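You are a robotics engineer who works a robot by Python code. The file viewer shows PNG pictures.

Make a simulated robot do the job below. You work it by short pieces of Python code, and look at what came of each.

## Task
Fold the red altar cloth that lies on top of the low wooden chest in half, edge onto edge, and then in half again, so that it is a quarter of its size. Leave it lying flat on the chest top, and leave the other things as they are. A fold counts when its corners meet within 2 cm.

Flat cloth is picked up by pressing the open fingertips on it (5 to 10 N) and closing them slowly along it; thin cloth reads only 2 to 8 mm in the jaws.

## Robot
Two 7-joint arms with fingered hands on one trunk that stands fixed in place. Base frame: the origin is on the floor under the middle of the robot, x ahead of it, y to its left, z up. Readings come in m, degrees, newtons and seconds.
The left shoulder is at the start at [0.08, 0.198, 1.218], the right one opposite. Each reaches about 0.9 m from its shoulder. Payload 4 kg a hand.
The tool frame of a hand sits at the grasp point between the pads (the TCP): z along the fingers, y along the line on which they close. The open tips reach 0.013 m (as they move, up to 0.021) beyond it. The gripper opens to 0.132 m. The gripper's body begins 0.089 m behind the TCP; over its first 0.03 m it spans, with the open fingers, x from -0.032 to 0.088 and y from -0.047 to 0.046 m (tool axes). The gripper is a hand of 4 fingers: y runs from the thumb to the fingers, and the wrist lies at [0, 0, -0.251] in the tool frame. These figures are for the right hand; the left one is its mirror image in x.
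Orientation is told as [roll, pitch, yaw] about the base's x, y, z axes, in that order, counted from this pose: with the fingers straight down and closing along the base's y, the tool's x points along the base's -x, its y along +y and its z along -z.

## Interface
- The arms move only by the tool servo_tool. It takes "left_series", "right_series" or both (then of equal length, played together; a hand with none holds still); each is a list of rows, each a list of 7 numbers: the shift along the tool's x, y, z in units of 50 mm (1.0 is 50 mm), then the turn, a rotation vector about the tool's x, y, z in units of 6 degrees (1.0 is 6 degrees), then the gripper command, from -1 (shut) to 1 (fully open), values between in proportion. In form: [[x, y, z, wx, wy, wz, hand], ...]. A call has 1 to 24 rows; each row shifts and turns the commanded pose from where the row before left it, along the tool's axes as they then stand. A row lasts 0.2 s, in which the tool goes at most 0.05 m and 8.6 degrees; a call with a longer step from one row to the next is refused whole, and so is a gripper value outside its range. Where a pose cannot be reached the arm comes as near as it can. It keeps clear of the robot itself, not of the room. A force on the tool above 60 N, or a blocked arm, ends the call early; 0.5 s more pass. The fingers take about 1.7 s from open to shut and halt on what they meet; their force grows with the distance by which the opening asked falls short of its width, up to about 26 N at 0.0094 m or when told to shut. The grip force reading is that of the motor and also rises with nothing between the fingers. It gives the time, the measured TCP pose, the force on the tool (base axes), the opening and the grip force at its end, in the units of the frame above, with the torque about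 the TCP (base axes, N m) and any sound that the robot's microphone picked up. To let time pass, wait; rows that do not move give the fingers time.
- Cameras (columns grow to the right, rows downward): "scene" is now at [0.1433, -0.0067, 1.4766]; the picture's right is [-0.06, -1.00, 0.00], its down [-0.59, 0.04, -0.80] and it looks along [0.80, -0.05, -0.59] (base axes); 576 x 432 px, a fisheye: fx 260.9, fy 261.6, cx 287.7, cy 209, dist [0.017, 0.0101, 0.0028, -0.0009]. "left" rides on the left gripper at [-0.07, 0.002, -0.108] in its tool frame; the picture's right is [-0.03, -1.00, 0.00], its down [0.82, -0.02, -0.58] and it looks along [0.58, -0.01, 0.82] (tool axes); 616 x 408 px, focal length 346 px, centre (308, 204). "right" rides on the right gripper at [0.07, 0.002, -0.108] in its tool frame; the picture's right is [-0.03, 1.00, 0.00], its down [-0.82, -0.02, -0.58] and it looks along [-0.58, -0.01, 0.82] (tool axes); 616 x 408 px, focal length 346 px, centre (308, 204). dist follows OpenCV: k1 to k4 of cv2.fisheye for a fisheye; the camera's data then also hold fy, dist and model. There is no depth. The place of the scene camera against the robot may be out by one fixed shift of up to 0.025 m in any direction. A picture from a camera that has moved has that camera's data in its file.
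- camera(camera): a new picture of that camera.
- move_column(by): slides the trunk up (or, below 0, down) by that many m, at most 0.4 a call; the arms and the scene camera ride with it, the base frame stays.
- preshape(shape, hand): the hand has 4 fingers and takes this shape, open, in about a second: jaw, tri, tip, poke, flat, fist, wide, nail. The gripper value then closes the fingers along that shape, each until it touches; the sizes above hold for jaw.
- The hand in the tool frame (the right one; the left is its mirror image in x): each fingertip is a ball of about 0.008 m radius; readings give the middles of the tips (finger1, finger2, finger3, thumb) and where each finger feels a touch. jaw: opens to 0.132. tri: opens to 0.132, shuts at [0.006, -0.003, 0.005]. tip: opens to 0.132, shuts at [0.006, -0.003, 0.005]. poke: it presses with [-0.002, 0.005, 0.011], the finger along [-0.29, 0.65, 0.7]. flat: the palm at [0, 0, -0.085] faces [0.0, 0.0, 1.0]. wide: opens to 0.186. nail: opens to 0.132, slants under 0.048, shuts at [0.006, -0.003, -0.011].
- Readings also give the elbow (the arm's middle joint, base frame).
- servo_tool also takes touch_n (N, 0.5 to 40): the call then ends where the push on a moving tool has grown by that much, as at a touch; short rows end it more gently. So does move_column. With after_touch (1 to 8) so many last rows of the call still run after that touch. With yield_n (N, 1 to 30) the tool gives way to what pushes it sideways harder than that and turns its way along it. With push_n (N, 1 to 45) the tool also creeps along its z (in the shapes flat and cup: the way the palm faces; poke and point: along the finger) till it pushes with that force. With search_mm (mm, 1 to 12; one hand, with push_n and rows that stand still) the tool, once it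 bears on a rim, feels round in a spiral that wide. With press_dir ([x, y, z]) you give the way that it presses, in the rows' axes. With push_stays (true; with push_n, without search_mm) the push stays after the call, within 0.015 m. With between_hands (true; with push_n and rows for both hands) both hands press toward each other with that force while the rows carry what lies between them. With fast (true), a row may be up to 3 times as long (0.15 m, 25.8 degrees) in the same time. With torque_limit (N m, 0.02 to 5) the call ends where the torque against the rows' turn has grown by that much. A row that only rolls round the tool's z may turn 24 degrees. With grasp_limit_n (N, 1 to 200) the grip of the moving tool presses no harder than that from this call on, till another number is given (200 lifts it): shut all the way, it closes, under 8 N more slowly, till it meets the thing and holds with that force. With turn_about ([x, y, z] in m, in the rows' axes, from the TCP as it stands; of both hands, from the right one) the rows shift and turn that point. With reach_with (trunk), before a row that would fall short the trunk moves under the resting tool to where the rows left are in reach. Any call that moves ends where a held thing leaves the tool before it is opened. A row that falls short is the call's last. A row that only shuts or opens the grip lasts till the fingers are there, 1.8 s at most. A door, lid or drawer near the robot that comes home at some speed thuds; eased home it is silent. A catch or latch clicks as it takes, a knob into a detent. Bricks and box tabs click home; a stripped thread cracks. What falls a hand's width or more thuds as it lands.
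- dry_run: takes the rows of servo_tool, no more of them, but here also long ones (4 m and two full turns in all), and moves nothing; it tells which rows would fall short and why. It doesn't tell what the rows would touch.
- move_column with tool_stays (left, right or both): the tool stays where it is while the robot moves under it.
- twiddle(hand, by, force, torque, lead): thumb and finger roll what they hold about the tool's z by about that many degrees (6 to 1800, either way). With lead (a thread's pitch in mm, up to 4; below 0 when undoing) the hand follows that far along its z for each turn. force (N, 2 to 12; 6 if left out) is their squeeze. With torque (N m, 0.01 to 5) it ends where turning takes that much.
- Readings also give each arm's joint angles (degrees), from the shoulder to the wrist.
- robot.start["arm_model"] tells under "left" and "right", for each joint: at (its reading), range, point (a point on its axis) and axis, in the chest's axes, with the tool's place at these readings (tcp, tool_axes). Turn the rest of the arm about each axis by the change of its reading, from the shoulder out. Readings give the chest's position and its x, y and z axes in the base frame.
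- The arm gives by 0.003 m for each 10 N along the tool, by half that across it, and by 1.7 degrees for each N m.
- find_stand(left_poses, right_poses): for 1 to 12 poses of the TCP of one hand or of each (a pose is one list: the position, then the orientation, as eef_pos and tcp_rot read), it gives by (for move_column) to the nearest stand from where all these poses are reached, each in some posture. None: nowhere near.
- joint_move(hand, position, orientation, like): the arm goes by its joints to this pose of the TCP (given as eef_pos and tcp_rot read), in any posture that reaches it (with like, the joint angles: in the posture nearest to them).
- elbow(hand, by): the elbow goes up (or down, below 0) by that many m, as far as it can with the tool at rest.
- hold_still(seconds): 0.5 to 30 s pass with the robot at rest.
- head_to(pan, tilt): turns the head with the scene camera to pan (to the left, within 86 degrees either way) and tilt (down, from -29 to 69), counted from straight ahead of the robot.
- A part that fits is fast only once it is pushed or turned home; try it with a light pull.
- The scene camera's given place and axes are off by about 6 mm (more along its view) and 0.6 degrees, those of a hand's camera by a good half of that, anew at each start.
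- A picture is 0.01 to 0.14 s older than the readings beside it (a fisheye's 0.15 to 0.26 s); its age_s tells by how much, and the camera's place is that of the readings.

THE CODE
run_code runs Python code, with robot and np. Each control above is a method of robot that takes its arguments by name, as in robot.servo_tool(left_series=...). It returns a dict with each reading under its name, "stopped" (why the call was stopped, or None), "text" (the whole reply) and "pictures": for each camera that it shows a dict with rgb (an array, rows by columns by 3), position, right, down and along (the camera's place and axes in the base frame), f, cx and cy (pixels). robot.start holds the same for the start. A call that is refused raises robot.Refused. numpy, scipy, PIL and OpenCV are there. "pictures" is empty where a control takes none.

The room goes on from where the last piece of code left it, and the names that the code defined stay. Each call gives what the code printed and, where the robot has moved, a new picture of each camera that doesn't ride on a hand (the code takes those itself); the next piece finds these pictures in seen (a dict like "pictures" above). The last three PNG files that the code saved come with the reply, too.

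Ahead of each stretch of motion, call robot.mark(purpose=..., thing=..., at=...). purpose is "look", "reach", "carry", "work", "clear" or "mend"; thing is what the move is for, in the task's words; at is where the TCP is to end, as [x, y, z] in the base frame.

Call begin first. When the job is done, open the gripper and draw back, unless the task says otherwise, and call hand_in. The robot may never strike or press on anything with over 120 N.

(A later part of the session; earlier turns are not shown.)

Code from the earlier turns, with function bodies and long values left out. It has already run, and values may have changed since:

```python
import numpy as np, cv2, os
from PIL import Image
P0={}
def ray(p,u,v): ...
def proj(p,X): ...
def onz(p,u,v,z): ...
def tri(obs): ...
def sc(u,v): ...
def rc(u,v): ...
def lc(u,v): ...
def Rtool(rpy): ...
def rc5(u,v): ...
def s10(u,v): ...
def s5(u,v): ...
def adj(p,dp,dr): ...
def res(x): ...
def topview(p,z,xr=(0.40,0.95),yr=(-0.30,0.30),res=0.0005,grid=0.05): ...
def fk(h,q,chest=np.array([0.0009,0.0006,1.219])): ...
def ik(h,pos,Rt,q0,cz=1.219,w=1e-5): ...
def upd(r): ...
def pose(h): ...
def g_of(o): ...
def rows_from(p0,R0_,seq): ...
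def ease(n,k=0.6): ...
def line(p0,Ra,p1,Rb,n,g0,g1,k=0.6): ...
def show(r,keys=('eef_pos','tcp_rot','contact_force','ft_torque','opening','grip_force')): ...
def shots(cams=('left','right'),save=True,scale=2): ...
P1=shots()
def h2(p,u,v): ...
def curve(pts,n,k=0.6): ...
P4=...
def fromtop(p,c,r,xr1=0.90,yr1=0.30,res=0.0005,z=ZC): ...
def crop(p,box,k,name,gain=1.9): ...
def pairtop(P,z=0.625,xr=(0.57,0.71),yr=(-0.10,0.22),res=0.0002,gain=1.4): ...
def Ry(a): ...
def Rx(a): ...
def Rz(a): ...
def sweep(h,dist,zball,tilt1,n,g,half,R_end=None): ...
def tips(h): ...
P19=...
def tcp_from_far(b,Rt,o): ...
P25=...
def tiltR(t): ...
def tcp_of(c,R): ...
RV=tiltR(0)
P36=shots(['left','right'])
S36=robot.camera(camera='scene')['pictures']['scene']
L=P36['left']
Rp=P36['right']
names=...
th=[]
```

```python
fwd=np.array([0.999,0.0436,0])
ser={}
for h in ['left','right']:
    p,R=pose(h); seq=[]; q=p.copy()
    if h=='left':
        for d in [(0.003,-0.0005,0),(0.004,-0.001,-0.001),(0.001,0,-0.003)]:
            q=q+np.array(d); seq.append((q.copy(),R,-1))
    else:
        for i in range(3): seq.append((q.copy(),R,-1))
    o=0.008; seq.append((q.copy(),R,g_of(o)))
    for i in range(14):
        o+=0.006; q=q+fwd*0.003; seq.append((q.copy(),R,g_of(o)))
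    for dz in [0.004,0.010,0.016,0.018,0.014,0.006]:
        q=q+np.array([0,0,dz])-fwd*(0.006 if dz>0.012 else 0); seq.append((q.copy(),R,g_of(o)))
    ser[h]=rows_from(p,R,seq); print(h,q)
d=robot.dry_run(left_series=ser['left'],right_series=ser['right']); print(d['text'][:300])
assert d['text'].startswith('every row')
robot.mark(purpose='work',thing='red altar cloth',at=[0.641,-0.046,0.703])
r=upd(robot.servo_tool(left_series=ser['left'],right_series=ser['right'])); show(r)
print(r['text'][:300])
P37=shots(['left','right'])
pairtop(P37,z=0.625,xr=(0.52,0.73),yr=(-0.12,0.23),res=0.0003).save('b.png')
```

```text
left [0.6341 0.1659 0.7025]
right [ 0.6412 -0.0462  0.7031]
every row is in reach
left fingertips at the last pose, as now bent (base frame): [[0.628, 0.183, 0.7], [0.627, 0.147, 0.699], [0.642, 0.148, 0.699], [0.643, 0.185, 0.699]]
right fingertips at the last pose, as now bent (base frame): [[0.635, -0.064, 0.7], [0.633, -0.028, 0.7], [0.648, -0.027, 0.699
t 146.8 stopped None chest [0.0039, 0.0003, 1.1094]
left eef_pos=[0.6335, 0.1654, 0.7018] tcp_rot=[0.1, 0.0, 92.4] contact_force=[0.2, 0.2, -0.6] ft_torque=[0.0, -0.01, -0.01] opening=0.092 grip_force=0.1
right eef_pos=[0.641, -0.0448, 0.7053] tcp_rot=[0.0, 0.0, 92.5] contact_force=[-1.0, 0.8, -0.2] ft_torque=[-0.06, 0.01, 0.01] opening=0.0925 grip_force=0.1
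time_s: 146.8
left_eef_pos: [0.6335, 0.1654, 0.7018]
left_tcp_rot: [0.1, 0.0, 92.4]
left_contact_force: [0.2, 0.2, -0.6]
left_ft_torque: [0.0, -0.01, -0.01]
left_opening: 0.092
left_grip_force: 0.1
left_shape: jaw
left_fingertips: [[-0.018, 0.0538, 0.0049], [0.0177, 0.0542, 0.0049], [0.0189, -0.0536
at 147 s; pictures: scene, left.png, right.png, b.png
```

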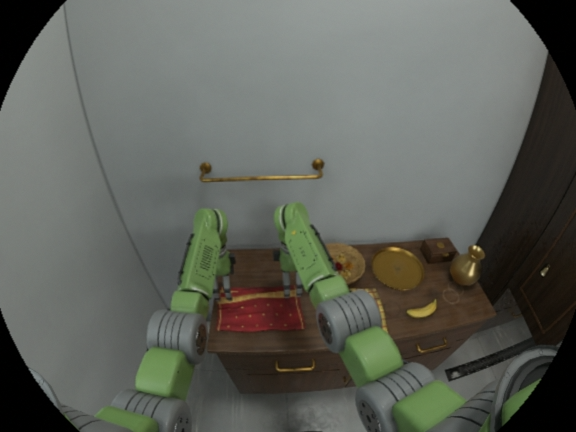

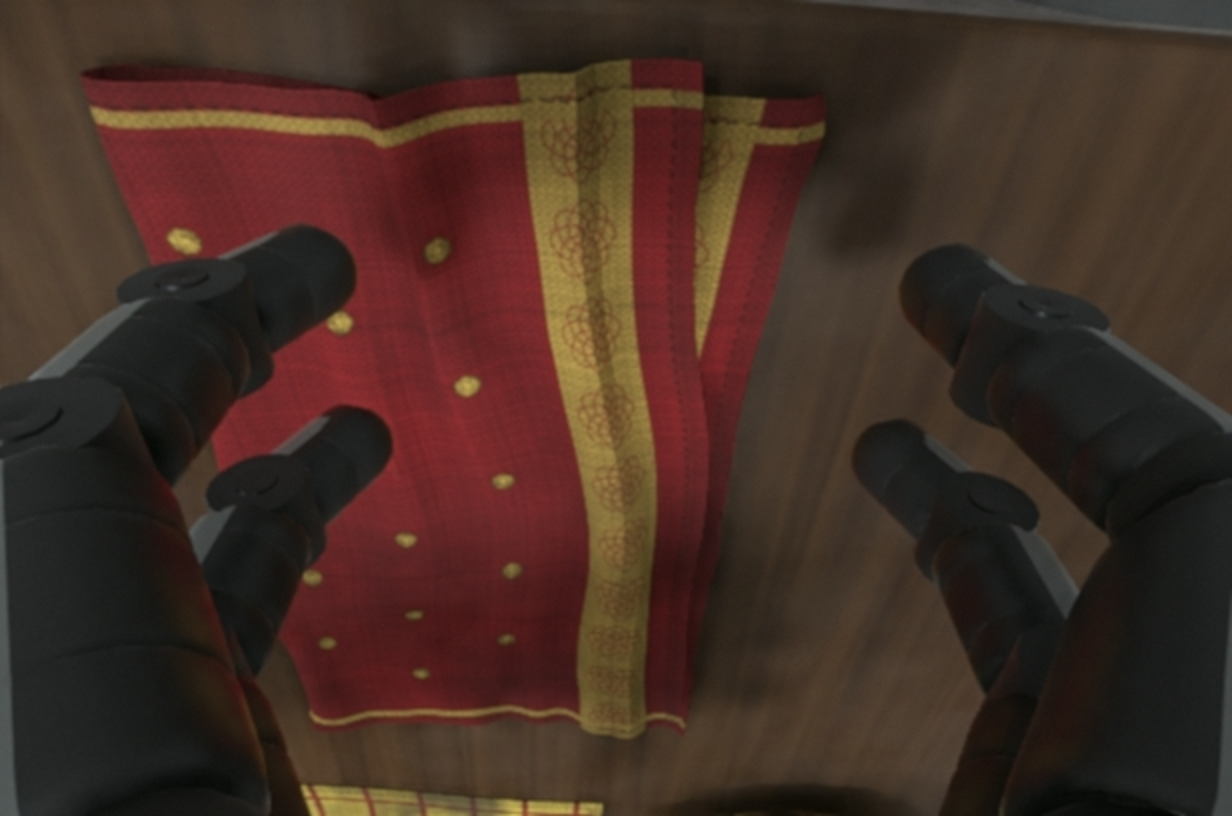

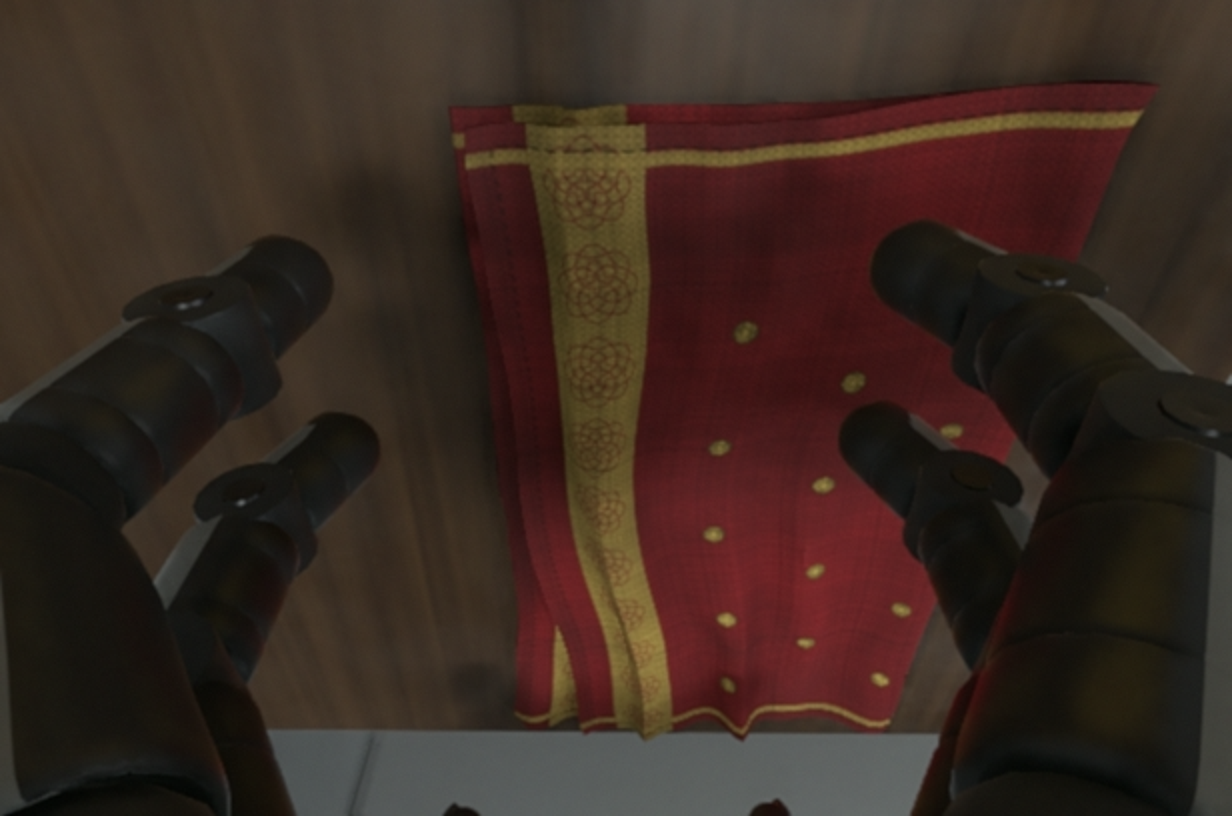

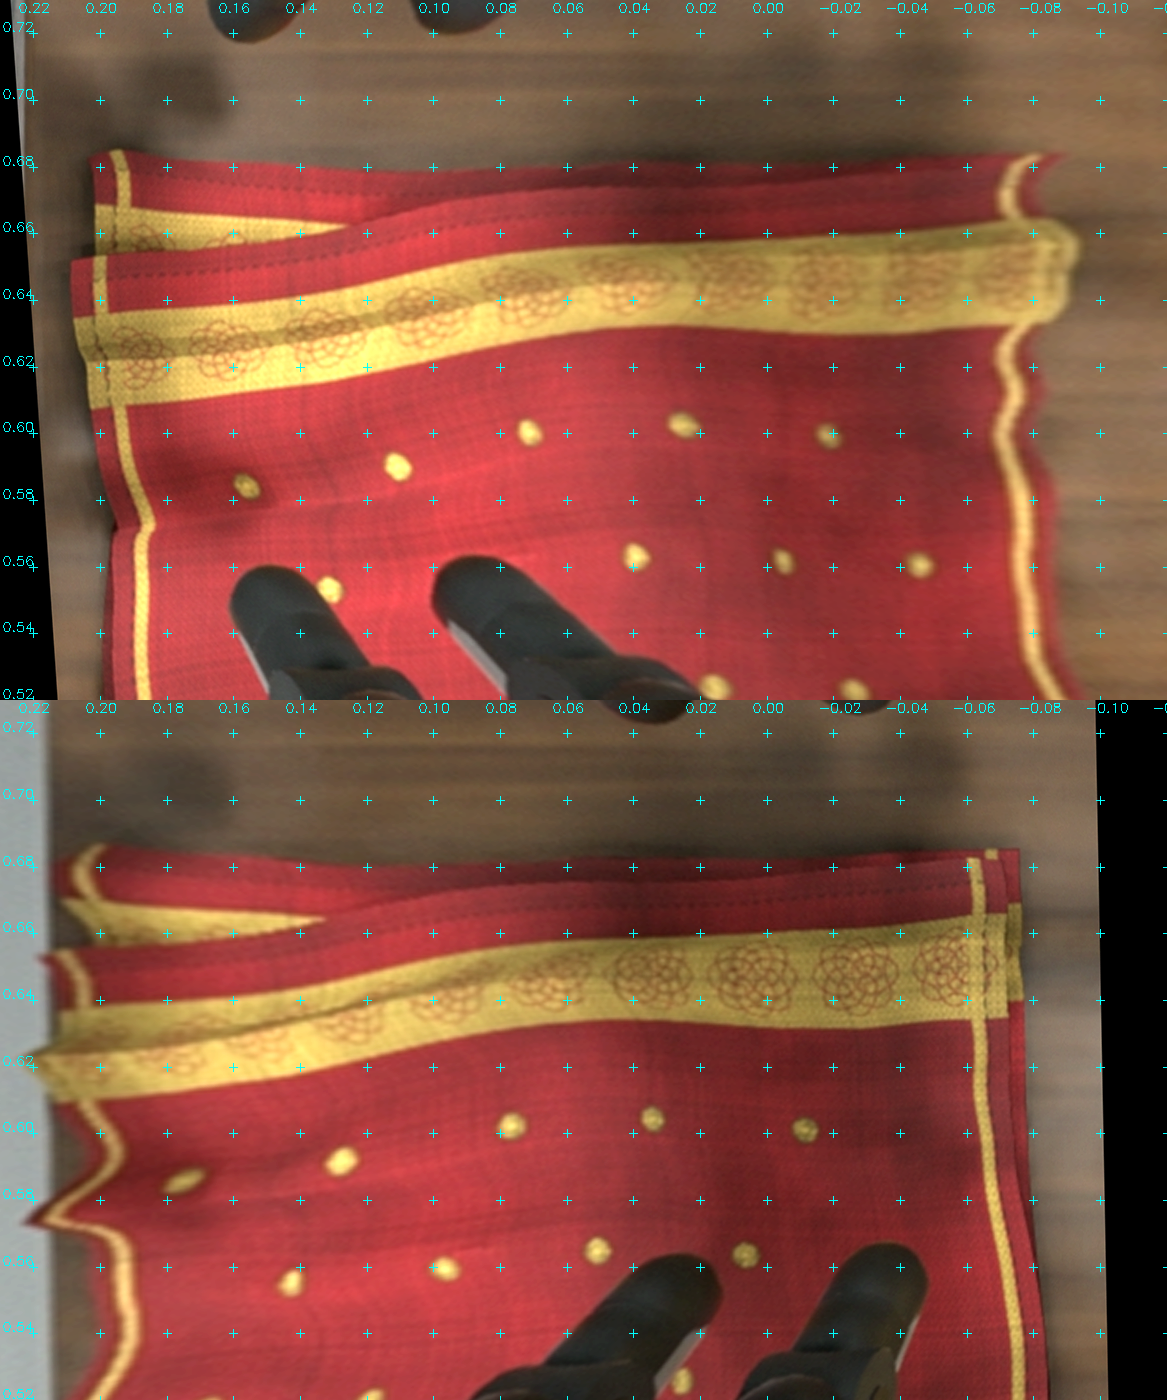

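```python
L=P37['left'];Rp=P37['right']
pairs={'crease L stripe':((92,113),(889,722)),'ridge1':((382,139),(742,733)),'band in':((523,112),(672,722)),'band ridge':((578,105),(648,735)),'up corner stripe':((703,98),(581,724)),'low corner stripe':((826,128),(516,714)),
'dot1':((437,250),(728,685)),'dot2':((467,386),(726,620)),'dot3':((503,481),(714,535)),'dot4':((512,570),(720,448)),'dot5':((506,639),(746,332)),
'dotb1':((340,322),(805,643)),'dotb3':((406,540),(824,485)),'dotb4':((414,615),(853,382)),'dotc1':((184,241),(880,680)),
'R up corner':((685,725),(465,160)),'R crease':((312,714),(1140,119))}
for k,(a,b) in pairs.items(): print(k,tri([h2(L,*a),h2(Rp,*b)]))
crop(L,(30,15,430,135),4,'a.png',gain=2.2)
crop(Rp,(245,320,460,385),7,'c.png',gain=2.4)
pairtop(P37,z=0.627,xr=(0.46,0.71),yr=(-0.12,0.23),res=0.00035).save('b.png')
```

```text
crease L stripe (array([0.5087, 0.1895, 0.6344]), [0.001, 0.001])
ridge1 (array([0.5785, 0.1897, 0.6402]), [0.0011, 0.0011])
band in (array([0.6102, 0.1959, 0.6314]), [0.0007, 0.0007])
band ridge (array([0.6226, 0.1992, 0.636 ]), [0.0003, 0.0003])
up corner stripe (array([0.6536, 0.2015, 0.6294]), [0.0008, 0.0008])
low corner stripe (array([0.6851, 0.1963, 0.6278]), [0.0004, 0.0004])
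dot1 (array([0.5876, 0.1605, 0.6347]), [0.0009, 0.0009])
dot2 (array([0.5931, 0.1169, 0.6338]), [0.0011, 0.0011])
dot3 (array([0.6018, 0.0741, 0.6281]), [0.0008, 0.0008])
dot4 (array([0.6042, 0.0308, 0.6298]), [0.0009, 0.0009])
dot5 (array([ 0.6007, -0.0134,  0.6285]), [0.0009, 0.0009])
dotb1 (array([0.557 , 0.135 , 0.6312]), [0.001, 0.001])
dotb3 (array([0.5661, 0.0458, 0.631 ]), [0.0008, 0.0008])
dotb4 (array([0.5648, 0.0028, 0.6307]), [0.0011, 0.0011])
dotc1 (array([0.5203, 0.158 , 0.6332]), [0.0009, 0.0009])
R up corner (array([ 0.6811, -0.0646,  0.6336]), [0.0002, 0.0002])
R crease (array([ 0.5084, -0.0765,  0.628 ]), [0.0005, 0.0005])
at 147 s; pictures: a.png, c.png, b.png
```

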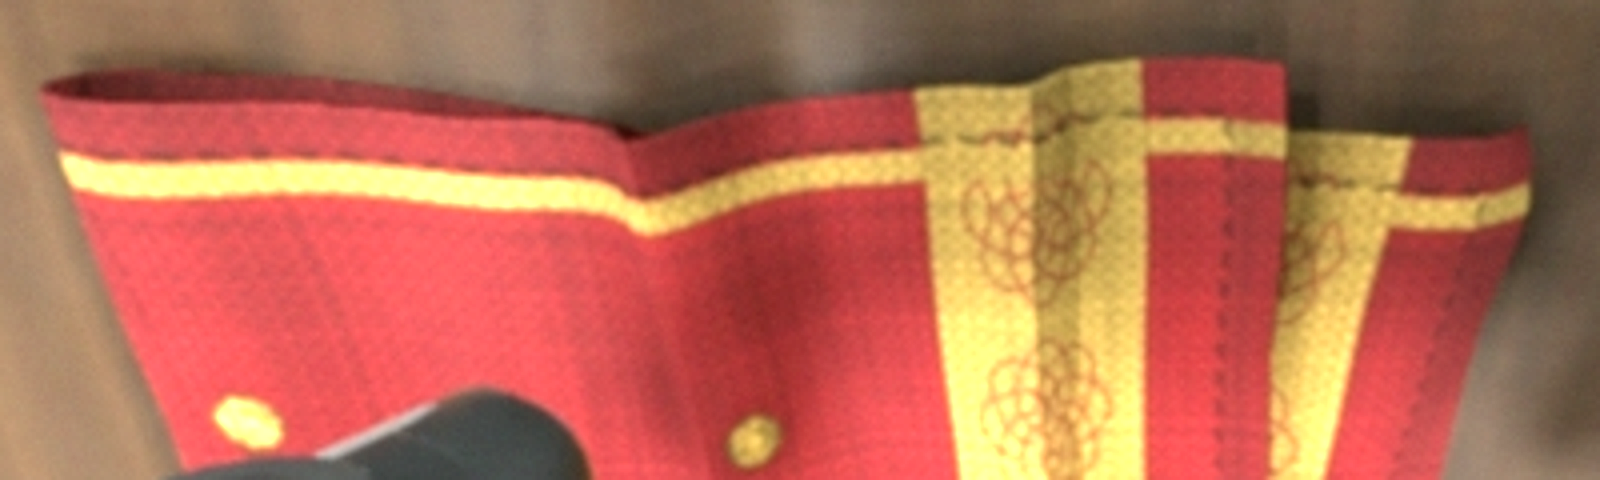

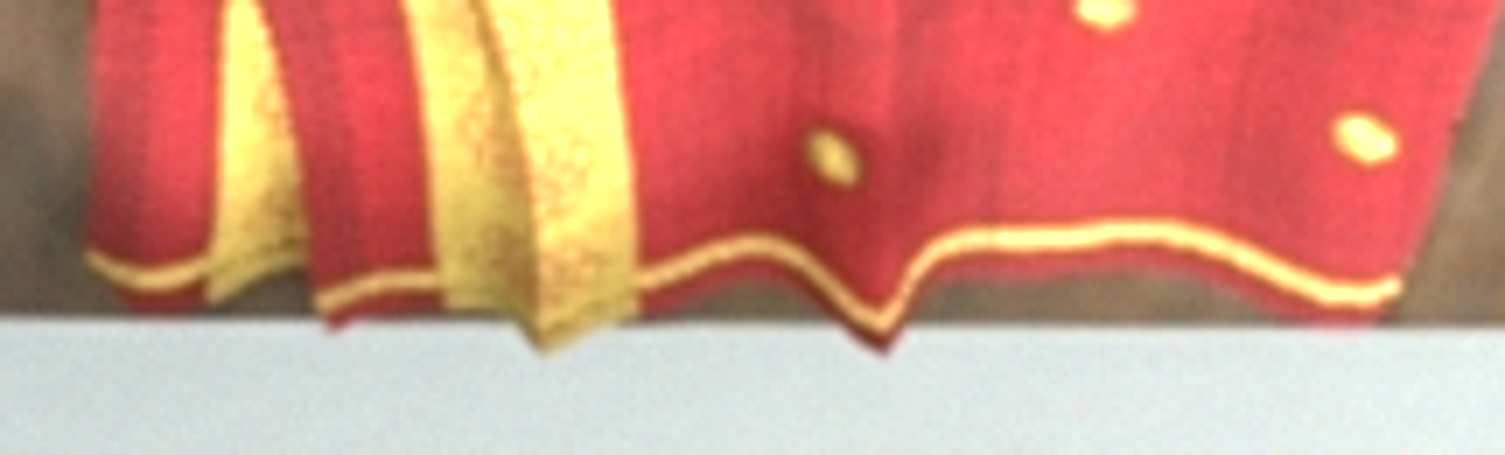

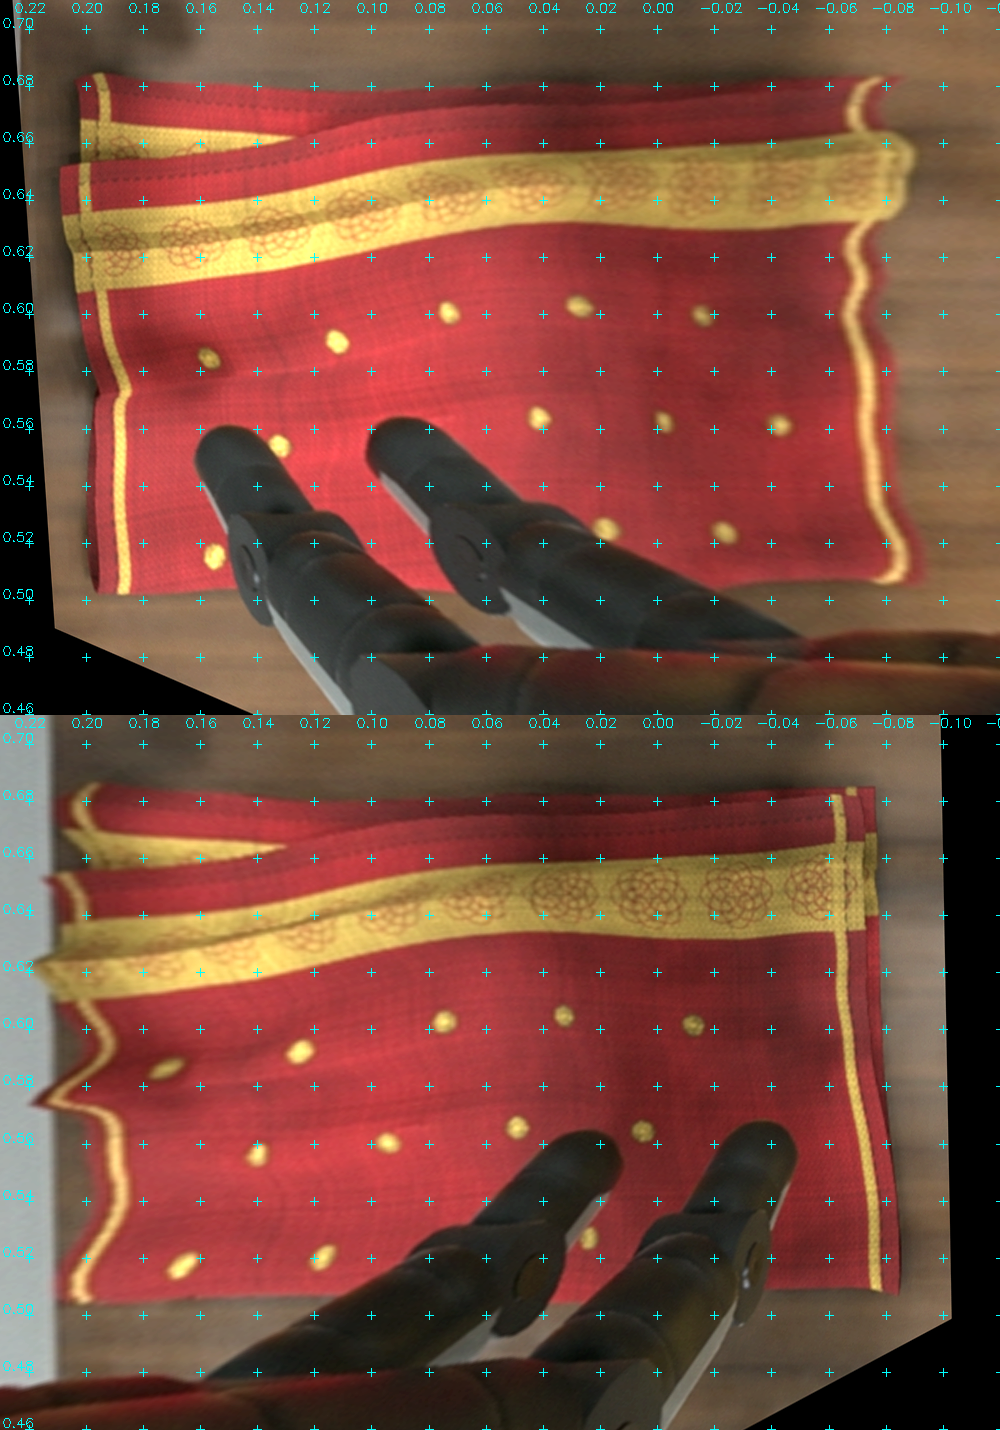

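```python
p,R=pose('left'); seq=[]
o=0.098
for q in [(0.626,0.166,0.696),(0.608,0.167,0.683),(0.592,0.168,0.667),(0.585,0.168,0.652),(0.584,0.168,0.642),(0.584,0.168,0.6375),(0.584,0.168,0.636)]:
    seq.append((np.array(q),RV,g_of(o)))
q=np.array([0.584,0.168,0.636])
fw2=np.array([1,0.0,0])
q=q+fw2*0.002; seq.append((q.copy(),RV,g_of(o)))
for i in range(6):
    o+=0.034/6; q=q+fw2*(0.003 if i<5 else 0.001); seq.append((q.copy(),RV,g_of(o)))
seq.append((q.copy(),RV,1.0))
for dz in [0.005,0.012,0.018,0.018,0.010]:
    q=q+np.array([0,0,dz]); seq.append((q.copy(),RV,1.0))
rows=rows_from(p,R,seq)
d=robot.dry_run(left_series=rows); print(d['text'][:200])
assert d['text'].startswith('every row')
robot.mark(purpose='work',thing='red altar cloth',at=[float(v) for v in q])
r=upd(robot.servo_tool(left_series=rows)); show(r)
P38=shots(['left','right'])
pairtop(P38,z=0.627,xr=(0.46,0.71),yr=(-0.12,0.23),res=0.00035).save('b.png')
```

```text
every row is in reach
left fingertips at the last pose, as now bent (base frame): [[0.548, 0.184, 0.695], [0.549, 0.148, 0.694], [0.657, 0.153, 0.695], [0.656, 0.189, 0.695]]
t 151.3 stopped None chest [0.0036, 0.0002, 1.1094]
left eef_pos=[0.603, 0.1704, 0.6997] tcp_rot=[0.0, 0.0, 92.4] contact_force=[-1.1, -0.3, 0.1] ft_torque=[0.03, 0.02, -0.01] opening=0.1309 grip_force=0.1
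right eef_pos=[0.641, -0.0451, 0.7053] tcp_rot=[-0.1, 0.0, 92.5] contact_force=[0.0, 0.7, 0.1] ft_torque=[0.02, 0.0, 0.0] opening=0.0925 grip_force=0.0
at 151 s; pictures: scene, left.png, right.png, b.png
```

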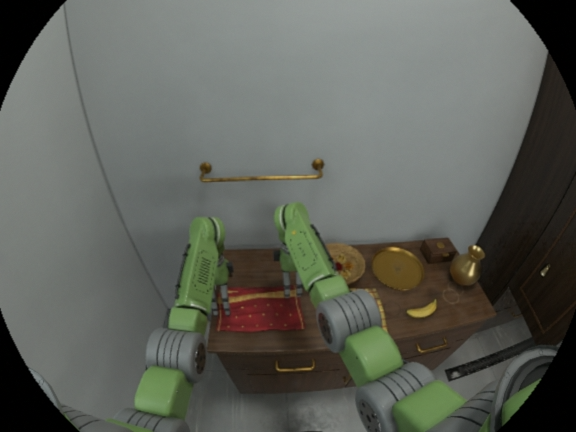

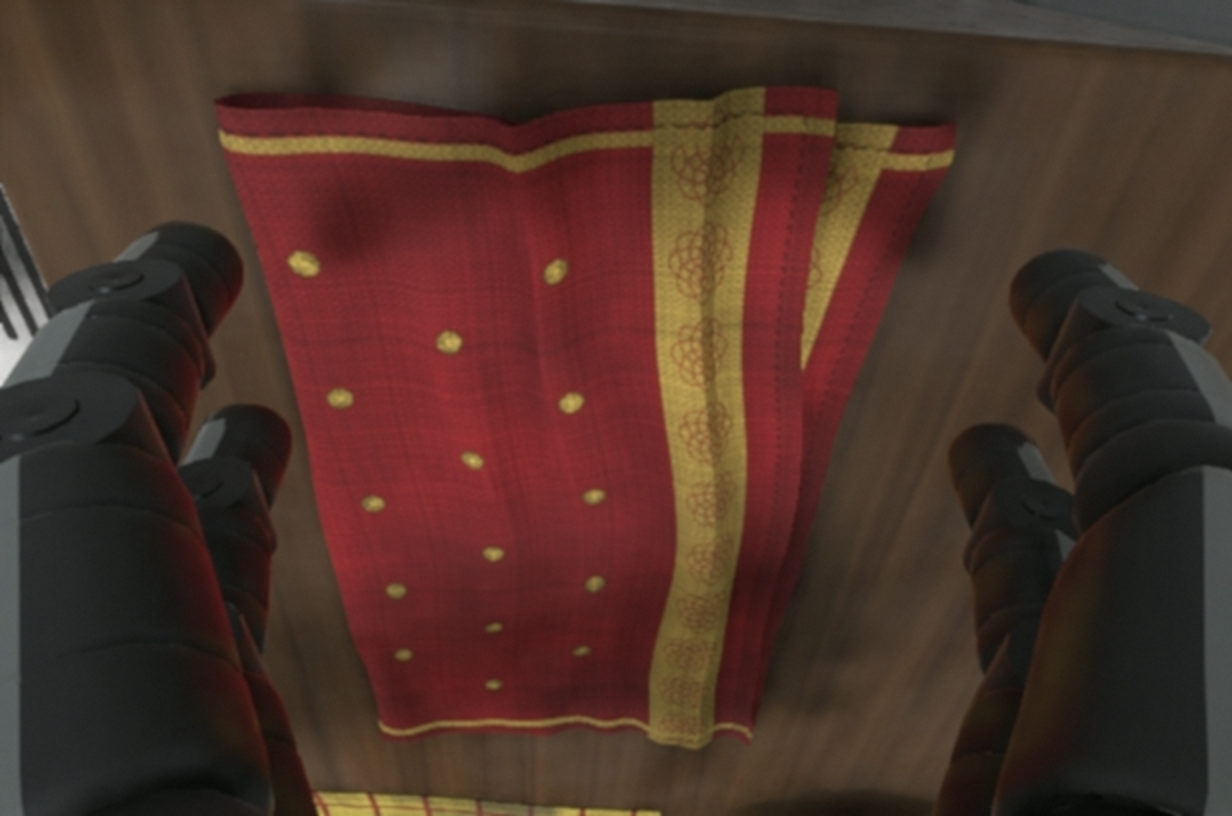

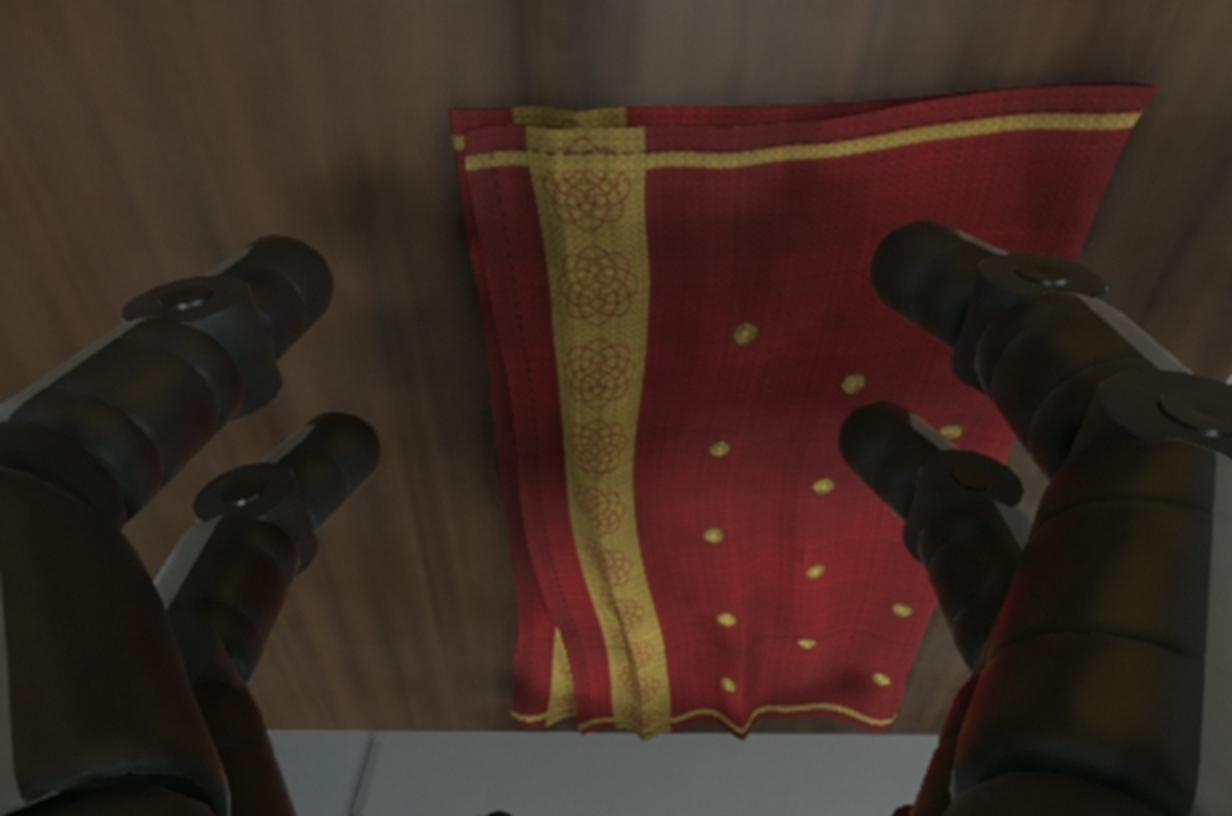

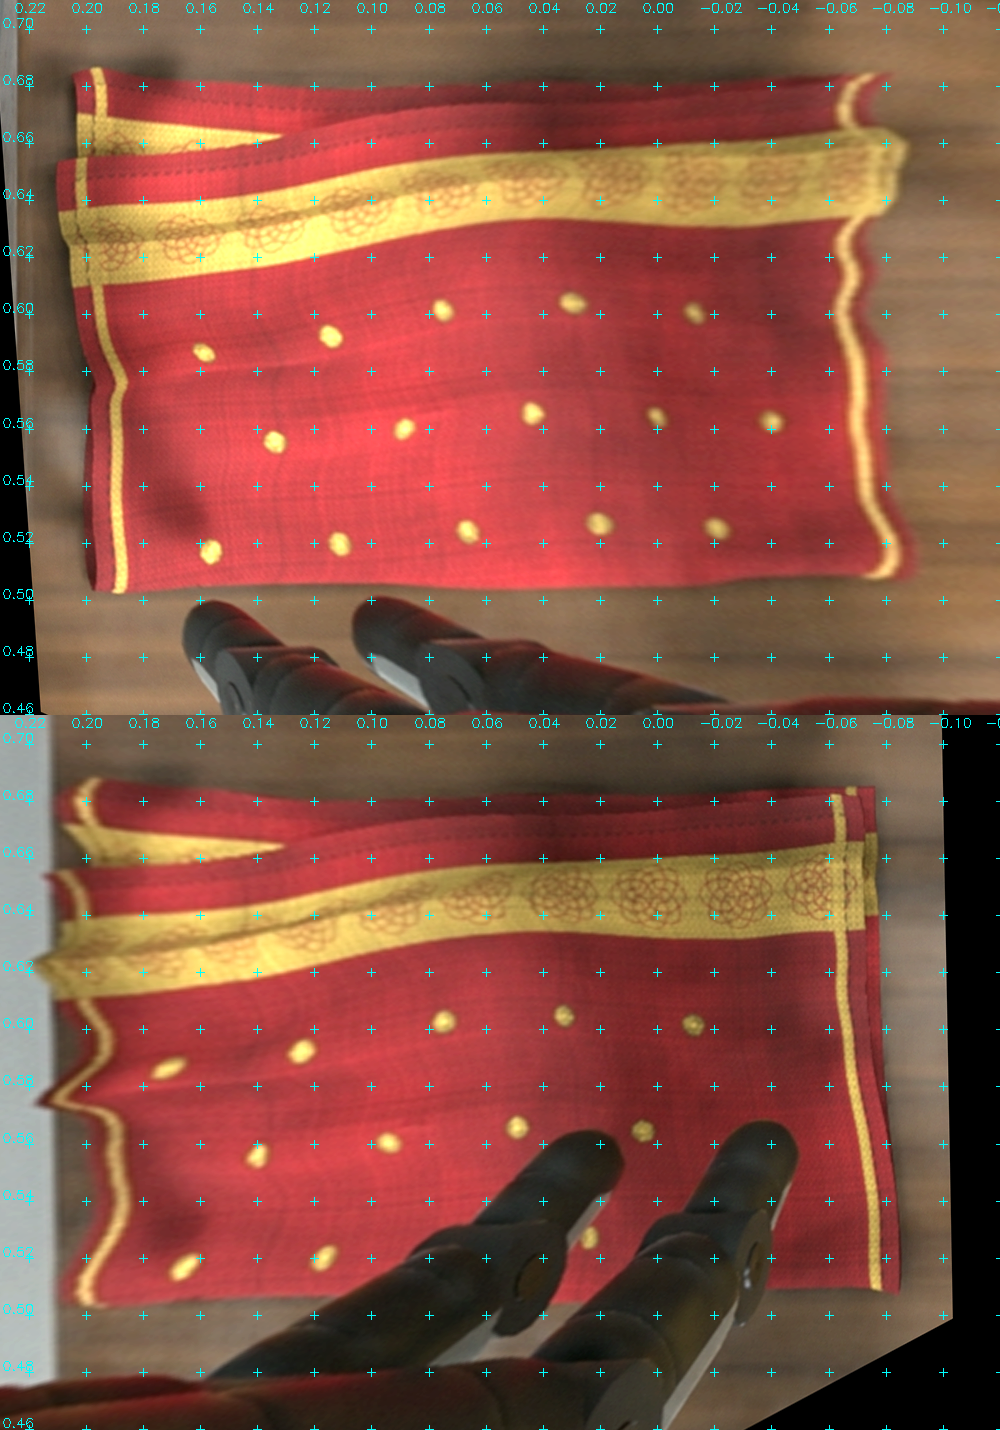

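```python
t0=topview(P0['right'],0.6235,xr=(0.42,0.90),yr=(-0.15,0.25),res=0.0005,grid=0.05)
Image.fromarray(t0).point(lambda v:min(255,int(v*1.3))).save('a.png')
pairtop(P1,z=0.6235,xr=(0.44,0.68),yr=(-0.12,0.23),res=0.0004).save('b.png')
print(P4['left']['position'],P4['right']['position'],P19['left']['position'])
pairtop(P4,z=0.6235,xr=(0.50,0.76),yr=(-0.12,0.23),res=0.0004).save('c.png')
```

```text
[0.5822 0.2428 0.7849] [ 0.5706 -0.1238  0.7844] [0.6703 0.231  0.7895]
at 151 s; pictures: a.png, b.png, c.png
```

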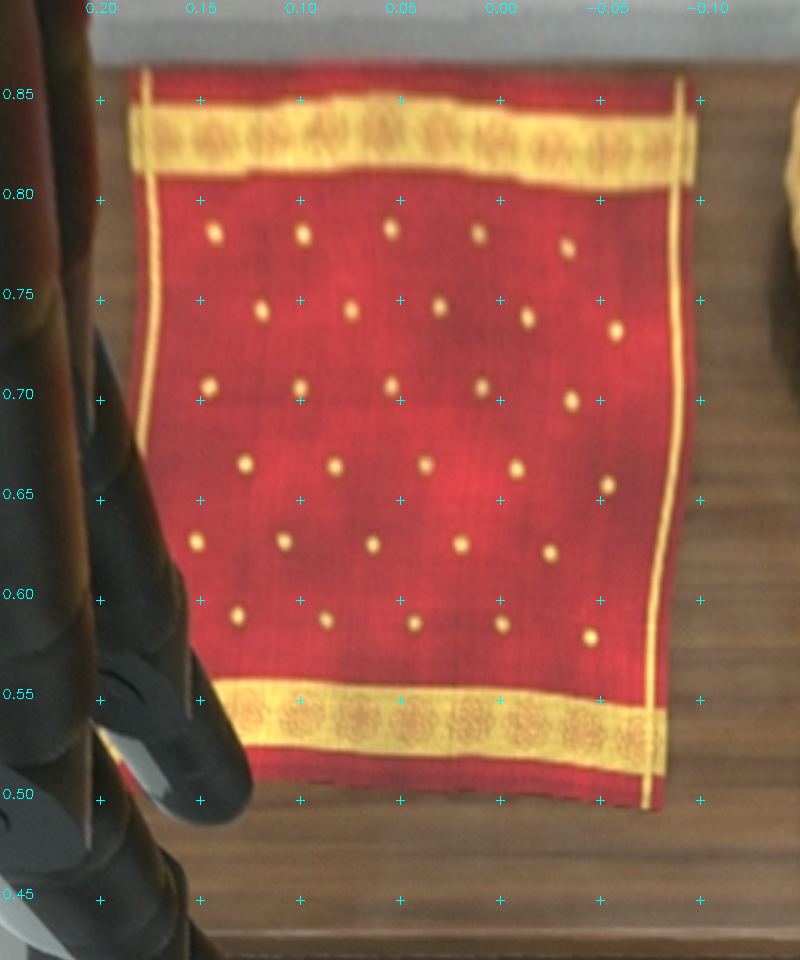

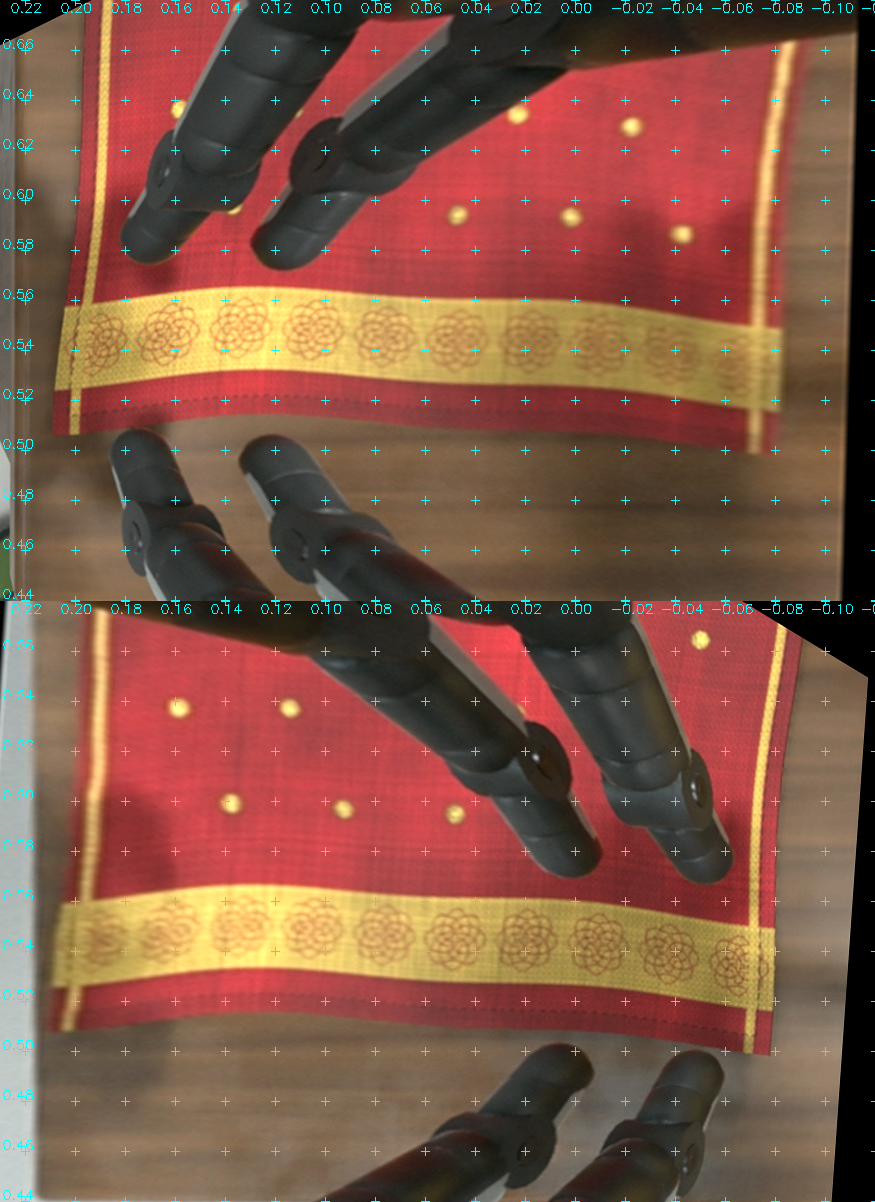

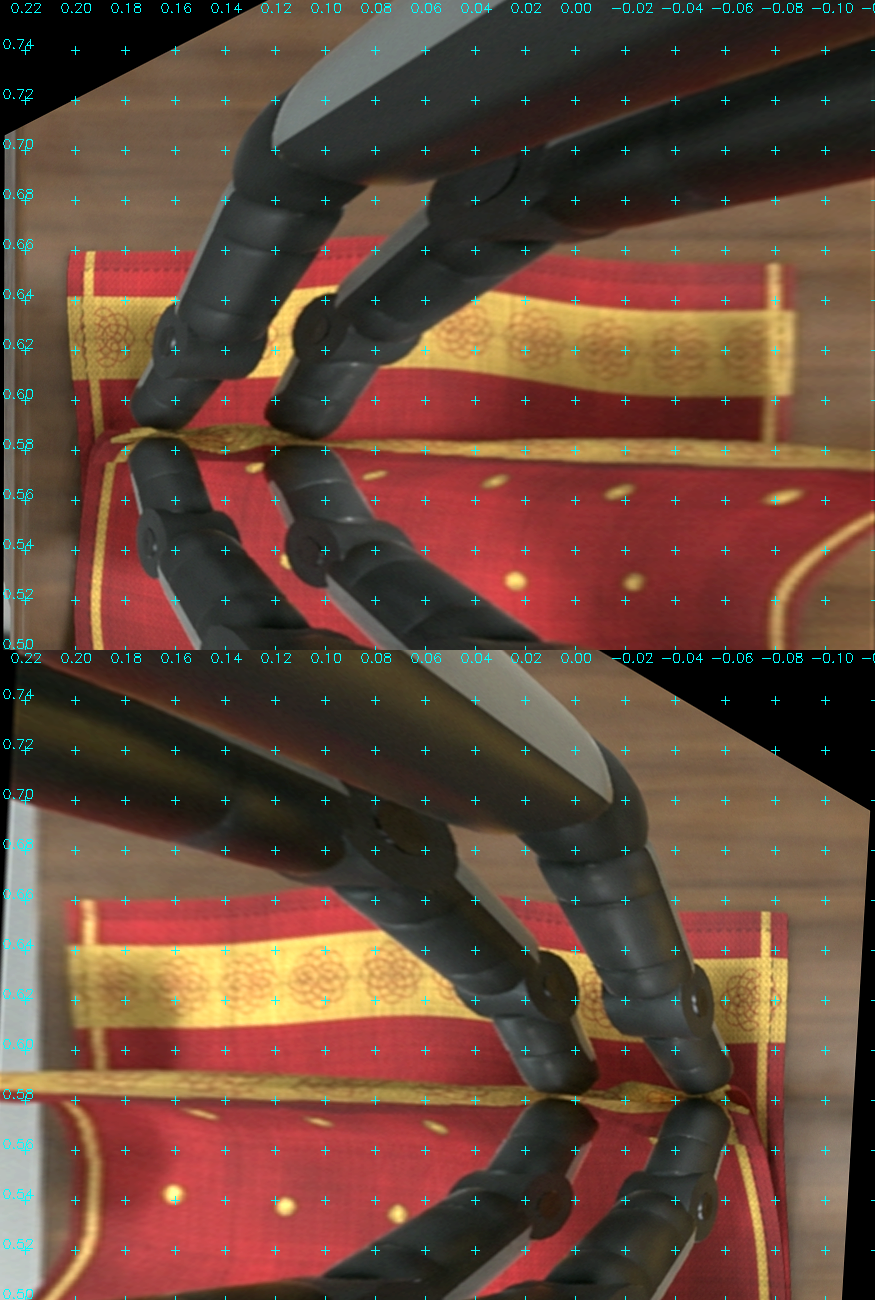

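```python
p,R=pose('left')
o=0.016
seq=[]
pts=curve([list(p),[0.575,0.169,0.69],[0.549,0.168,0.665],[0.543,0.168,0.640]],9)
for i,q in enumerate(pts):
    seq.append((q,RV,g_of(0.132+(o-0.132)*min(1,(i+1)/7))))
rows=rows_from(p,R,seq)
d=robot.dry_run(left_series=rows); print(d['text'][:200])
assert d['text'].startswith('every row')
robot.mark(purpose='mend',thing='red altar cloth',at=[0.543,0.168,0.636])
r=upd(robot.servo_tool(left_series=rows)); show(r)
r=upd(robot.servo_tool(left_series=[[0,0,0,0,0,0,g_of(o)]]*2,push_n=6)); show(r)
print(tips('left')); print({k:v for k,v in r.items() if 'touch' in k})
P39=shots(['left','right'])
```

```text
every row is in reach
left fingertips at the last pose, as now bent (base frame): [[0.468, 0.18, 0.635], [0.469, 0.144, 0.635], [0.617, 0.151, 0.635], [0.616, 0.187, 0.635]]
t 153.6 stopped None chest [0.0032, 0.001, 1.1112]
left eef_pos=[0.5429, 0.167, 0.6394] tcp_rot=[0.1, -0.1, 92.9] contact_force=[-0.3, -0.4, 0.3] ft_torque=[0.01, -0.01, 0.05] opening=0.0221 grip_force=17.7
right eef_pos=[0.6409, -0.0451, 0.7053] tcp_rot=[-0.1, 0.0, 92.5] contact_force=[-0.4, 1.0, -0.2] ft_torque=[-0.02, 0.04, 0.02] opening=0.0925 grip_force=0.1
t 154.3 stopped None chest [0.0031, 0.001, 1.1112]
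left eef_pos=[0.5431, 0.1662, 0.6352] tcp_rot=[0.0, -0.1, 92.9] contact_force=[-0.1, -1.2, 2.5] ft_torque=[0.03, 0.0, 0.02] opening=0.0156 grip_force=0.0
right eef_pos=[0.6409, -0.0452, 0.7054] tcp_rot=[-0.1, 0.0, 92.5] contact_force=[0.5, -0.4, -0.4] ft_torque=[-0.01, 0.01, -0.04] opening=0.0925 grip_force=0.1
[[0.5275 0.1833 0.6305]
 [0.5272 0.1479 0.6301]
 [0.5595 0.1489 0.6307]
 [0.558  0.1847 0.6301]]
{}
at 154 s; pictures: scene, left.png, right.png
```

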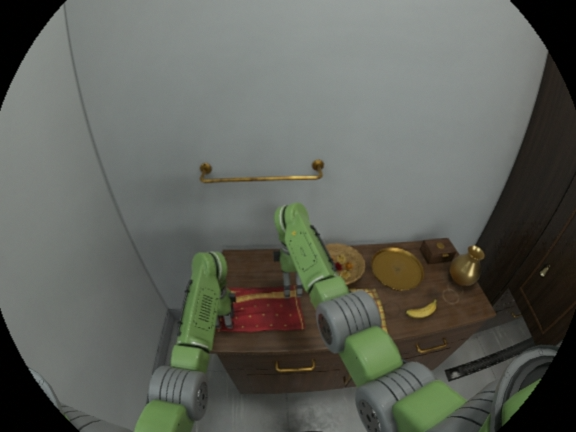

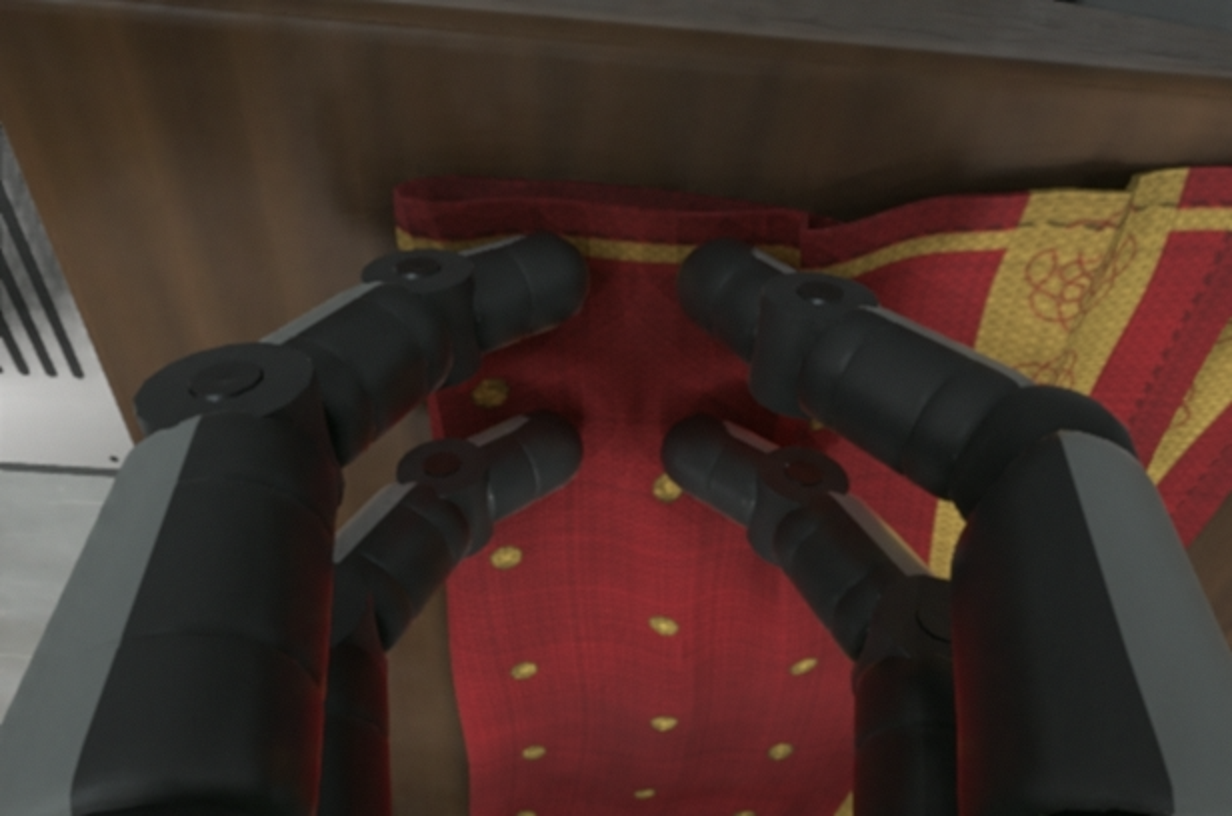

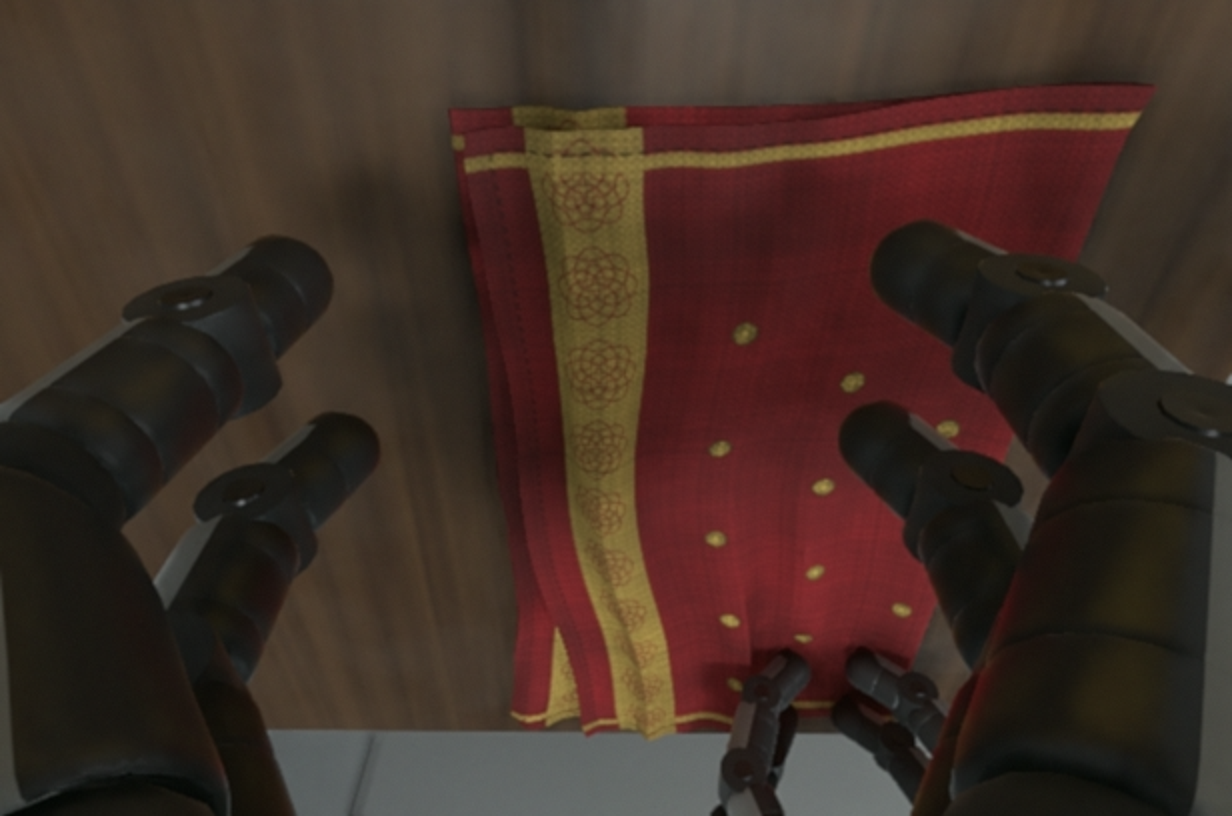

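```python
crop(P39['left'],(330,70,616,200),5,'a.png',gain=2.6)
crop(P39['right'],(245,300,480,408),6,'b.png',gain=2.6)
print(r['text'])
```

```text
time_s: 154.3
left_eef_pos: [0.5431, 0.1662, 0.6352]
left_tcp_rot: [0.0, -0.1, 92.9]
left_contact_force: [-0.1, -1.2, 2.5]
left_mean force: [0.16, 0.1, 0.2]
left_ft_torque: [0.03, 0.0, 0.02]
left_opening: 0.0156
left_grip_force: 0.0
left_shape: jaw
left_fingertips: [[-0.0179, 0.0147, 0.0047], [0.0175, 0.0168, 0.0051], [0.0181, -0.0155, 0.0045], [-0.0177, -0.0158, 0.0051]]
left_joint angles: [-3.9, -1.3, 55.5, 45.2, 137.2, 123.2, -35.9]
left_elbow: [0.2321, 0.1871, 0.8762]
right_eef_pos: [0.6409, -0.0452, 0.7054]
right_tcp_rot: [-0.1, 0.0, 92.5]
right_contact_force: [0.5, -0.4, -0.4]
right_mean force: [0.33, -0.02, 0.15]
right_ft_torque: [-0.01, 0.01, -0.04]
right_opening: 0.0925
right_grip_force: 0.1
right_shape: jaw
right_fingertips: [[0.0179, 0.0538, 0.005], [-0.017, 0.0537, 0.0048], [-0.018, -0.0537, 0.005], [0.0178, -0.0542, 0.0045]]
right_joint angles: [-15.2, 36.6, 35.1, 25.2, 139.3, 119.3, -27.8]
right_elbow: [0.3409, -0.1279, 0.9581]
left joints allow a turn about the tool's z of: [140.0, -220.0]
trunk travel left (down, up): [-0.518, 0.322]
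chest position: [0.0031, 0.001, 1.1112]
chest axes: [[1.0, 0.0, -0.003], [0.0, 1.0, -0.0004], [0.003, 0.0004, 1.0]]
head pan, tilt: [-3.5, 36.4]
at 154 s; pictures: a.png, b.png
```

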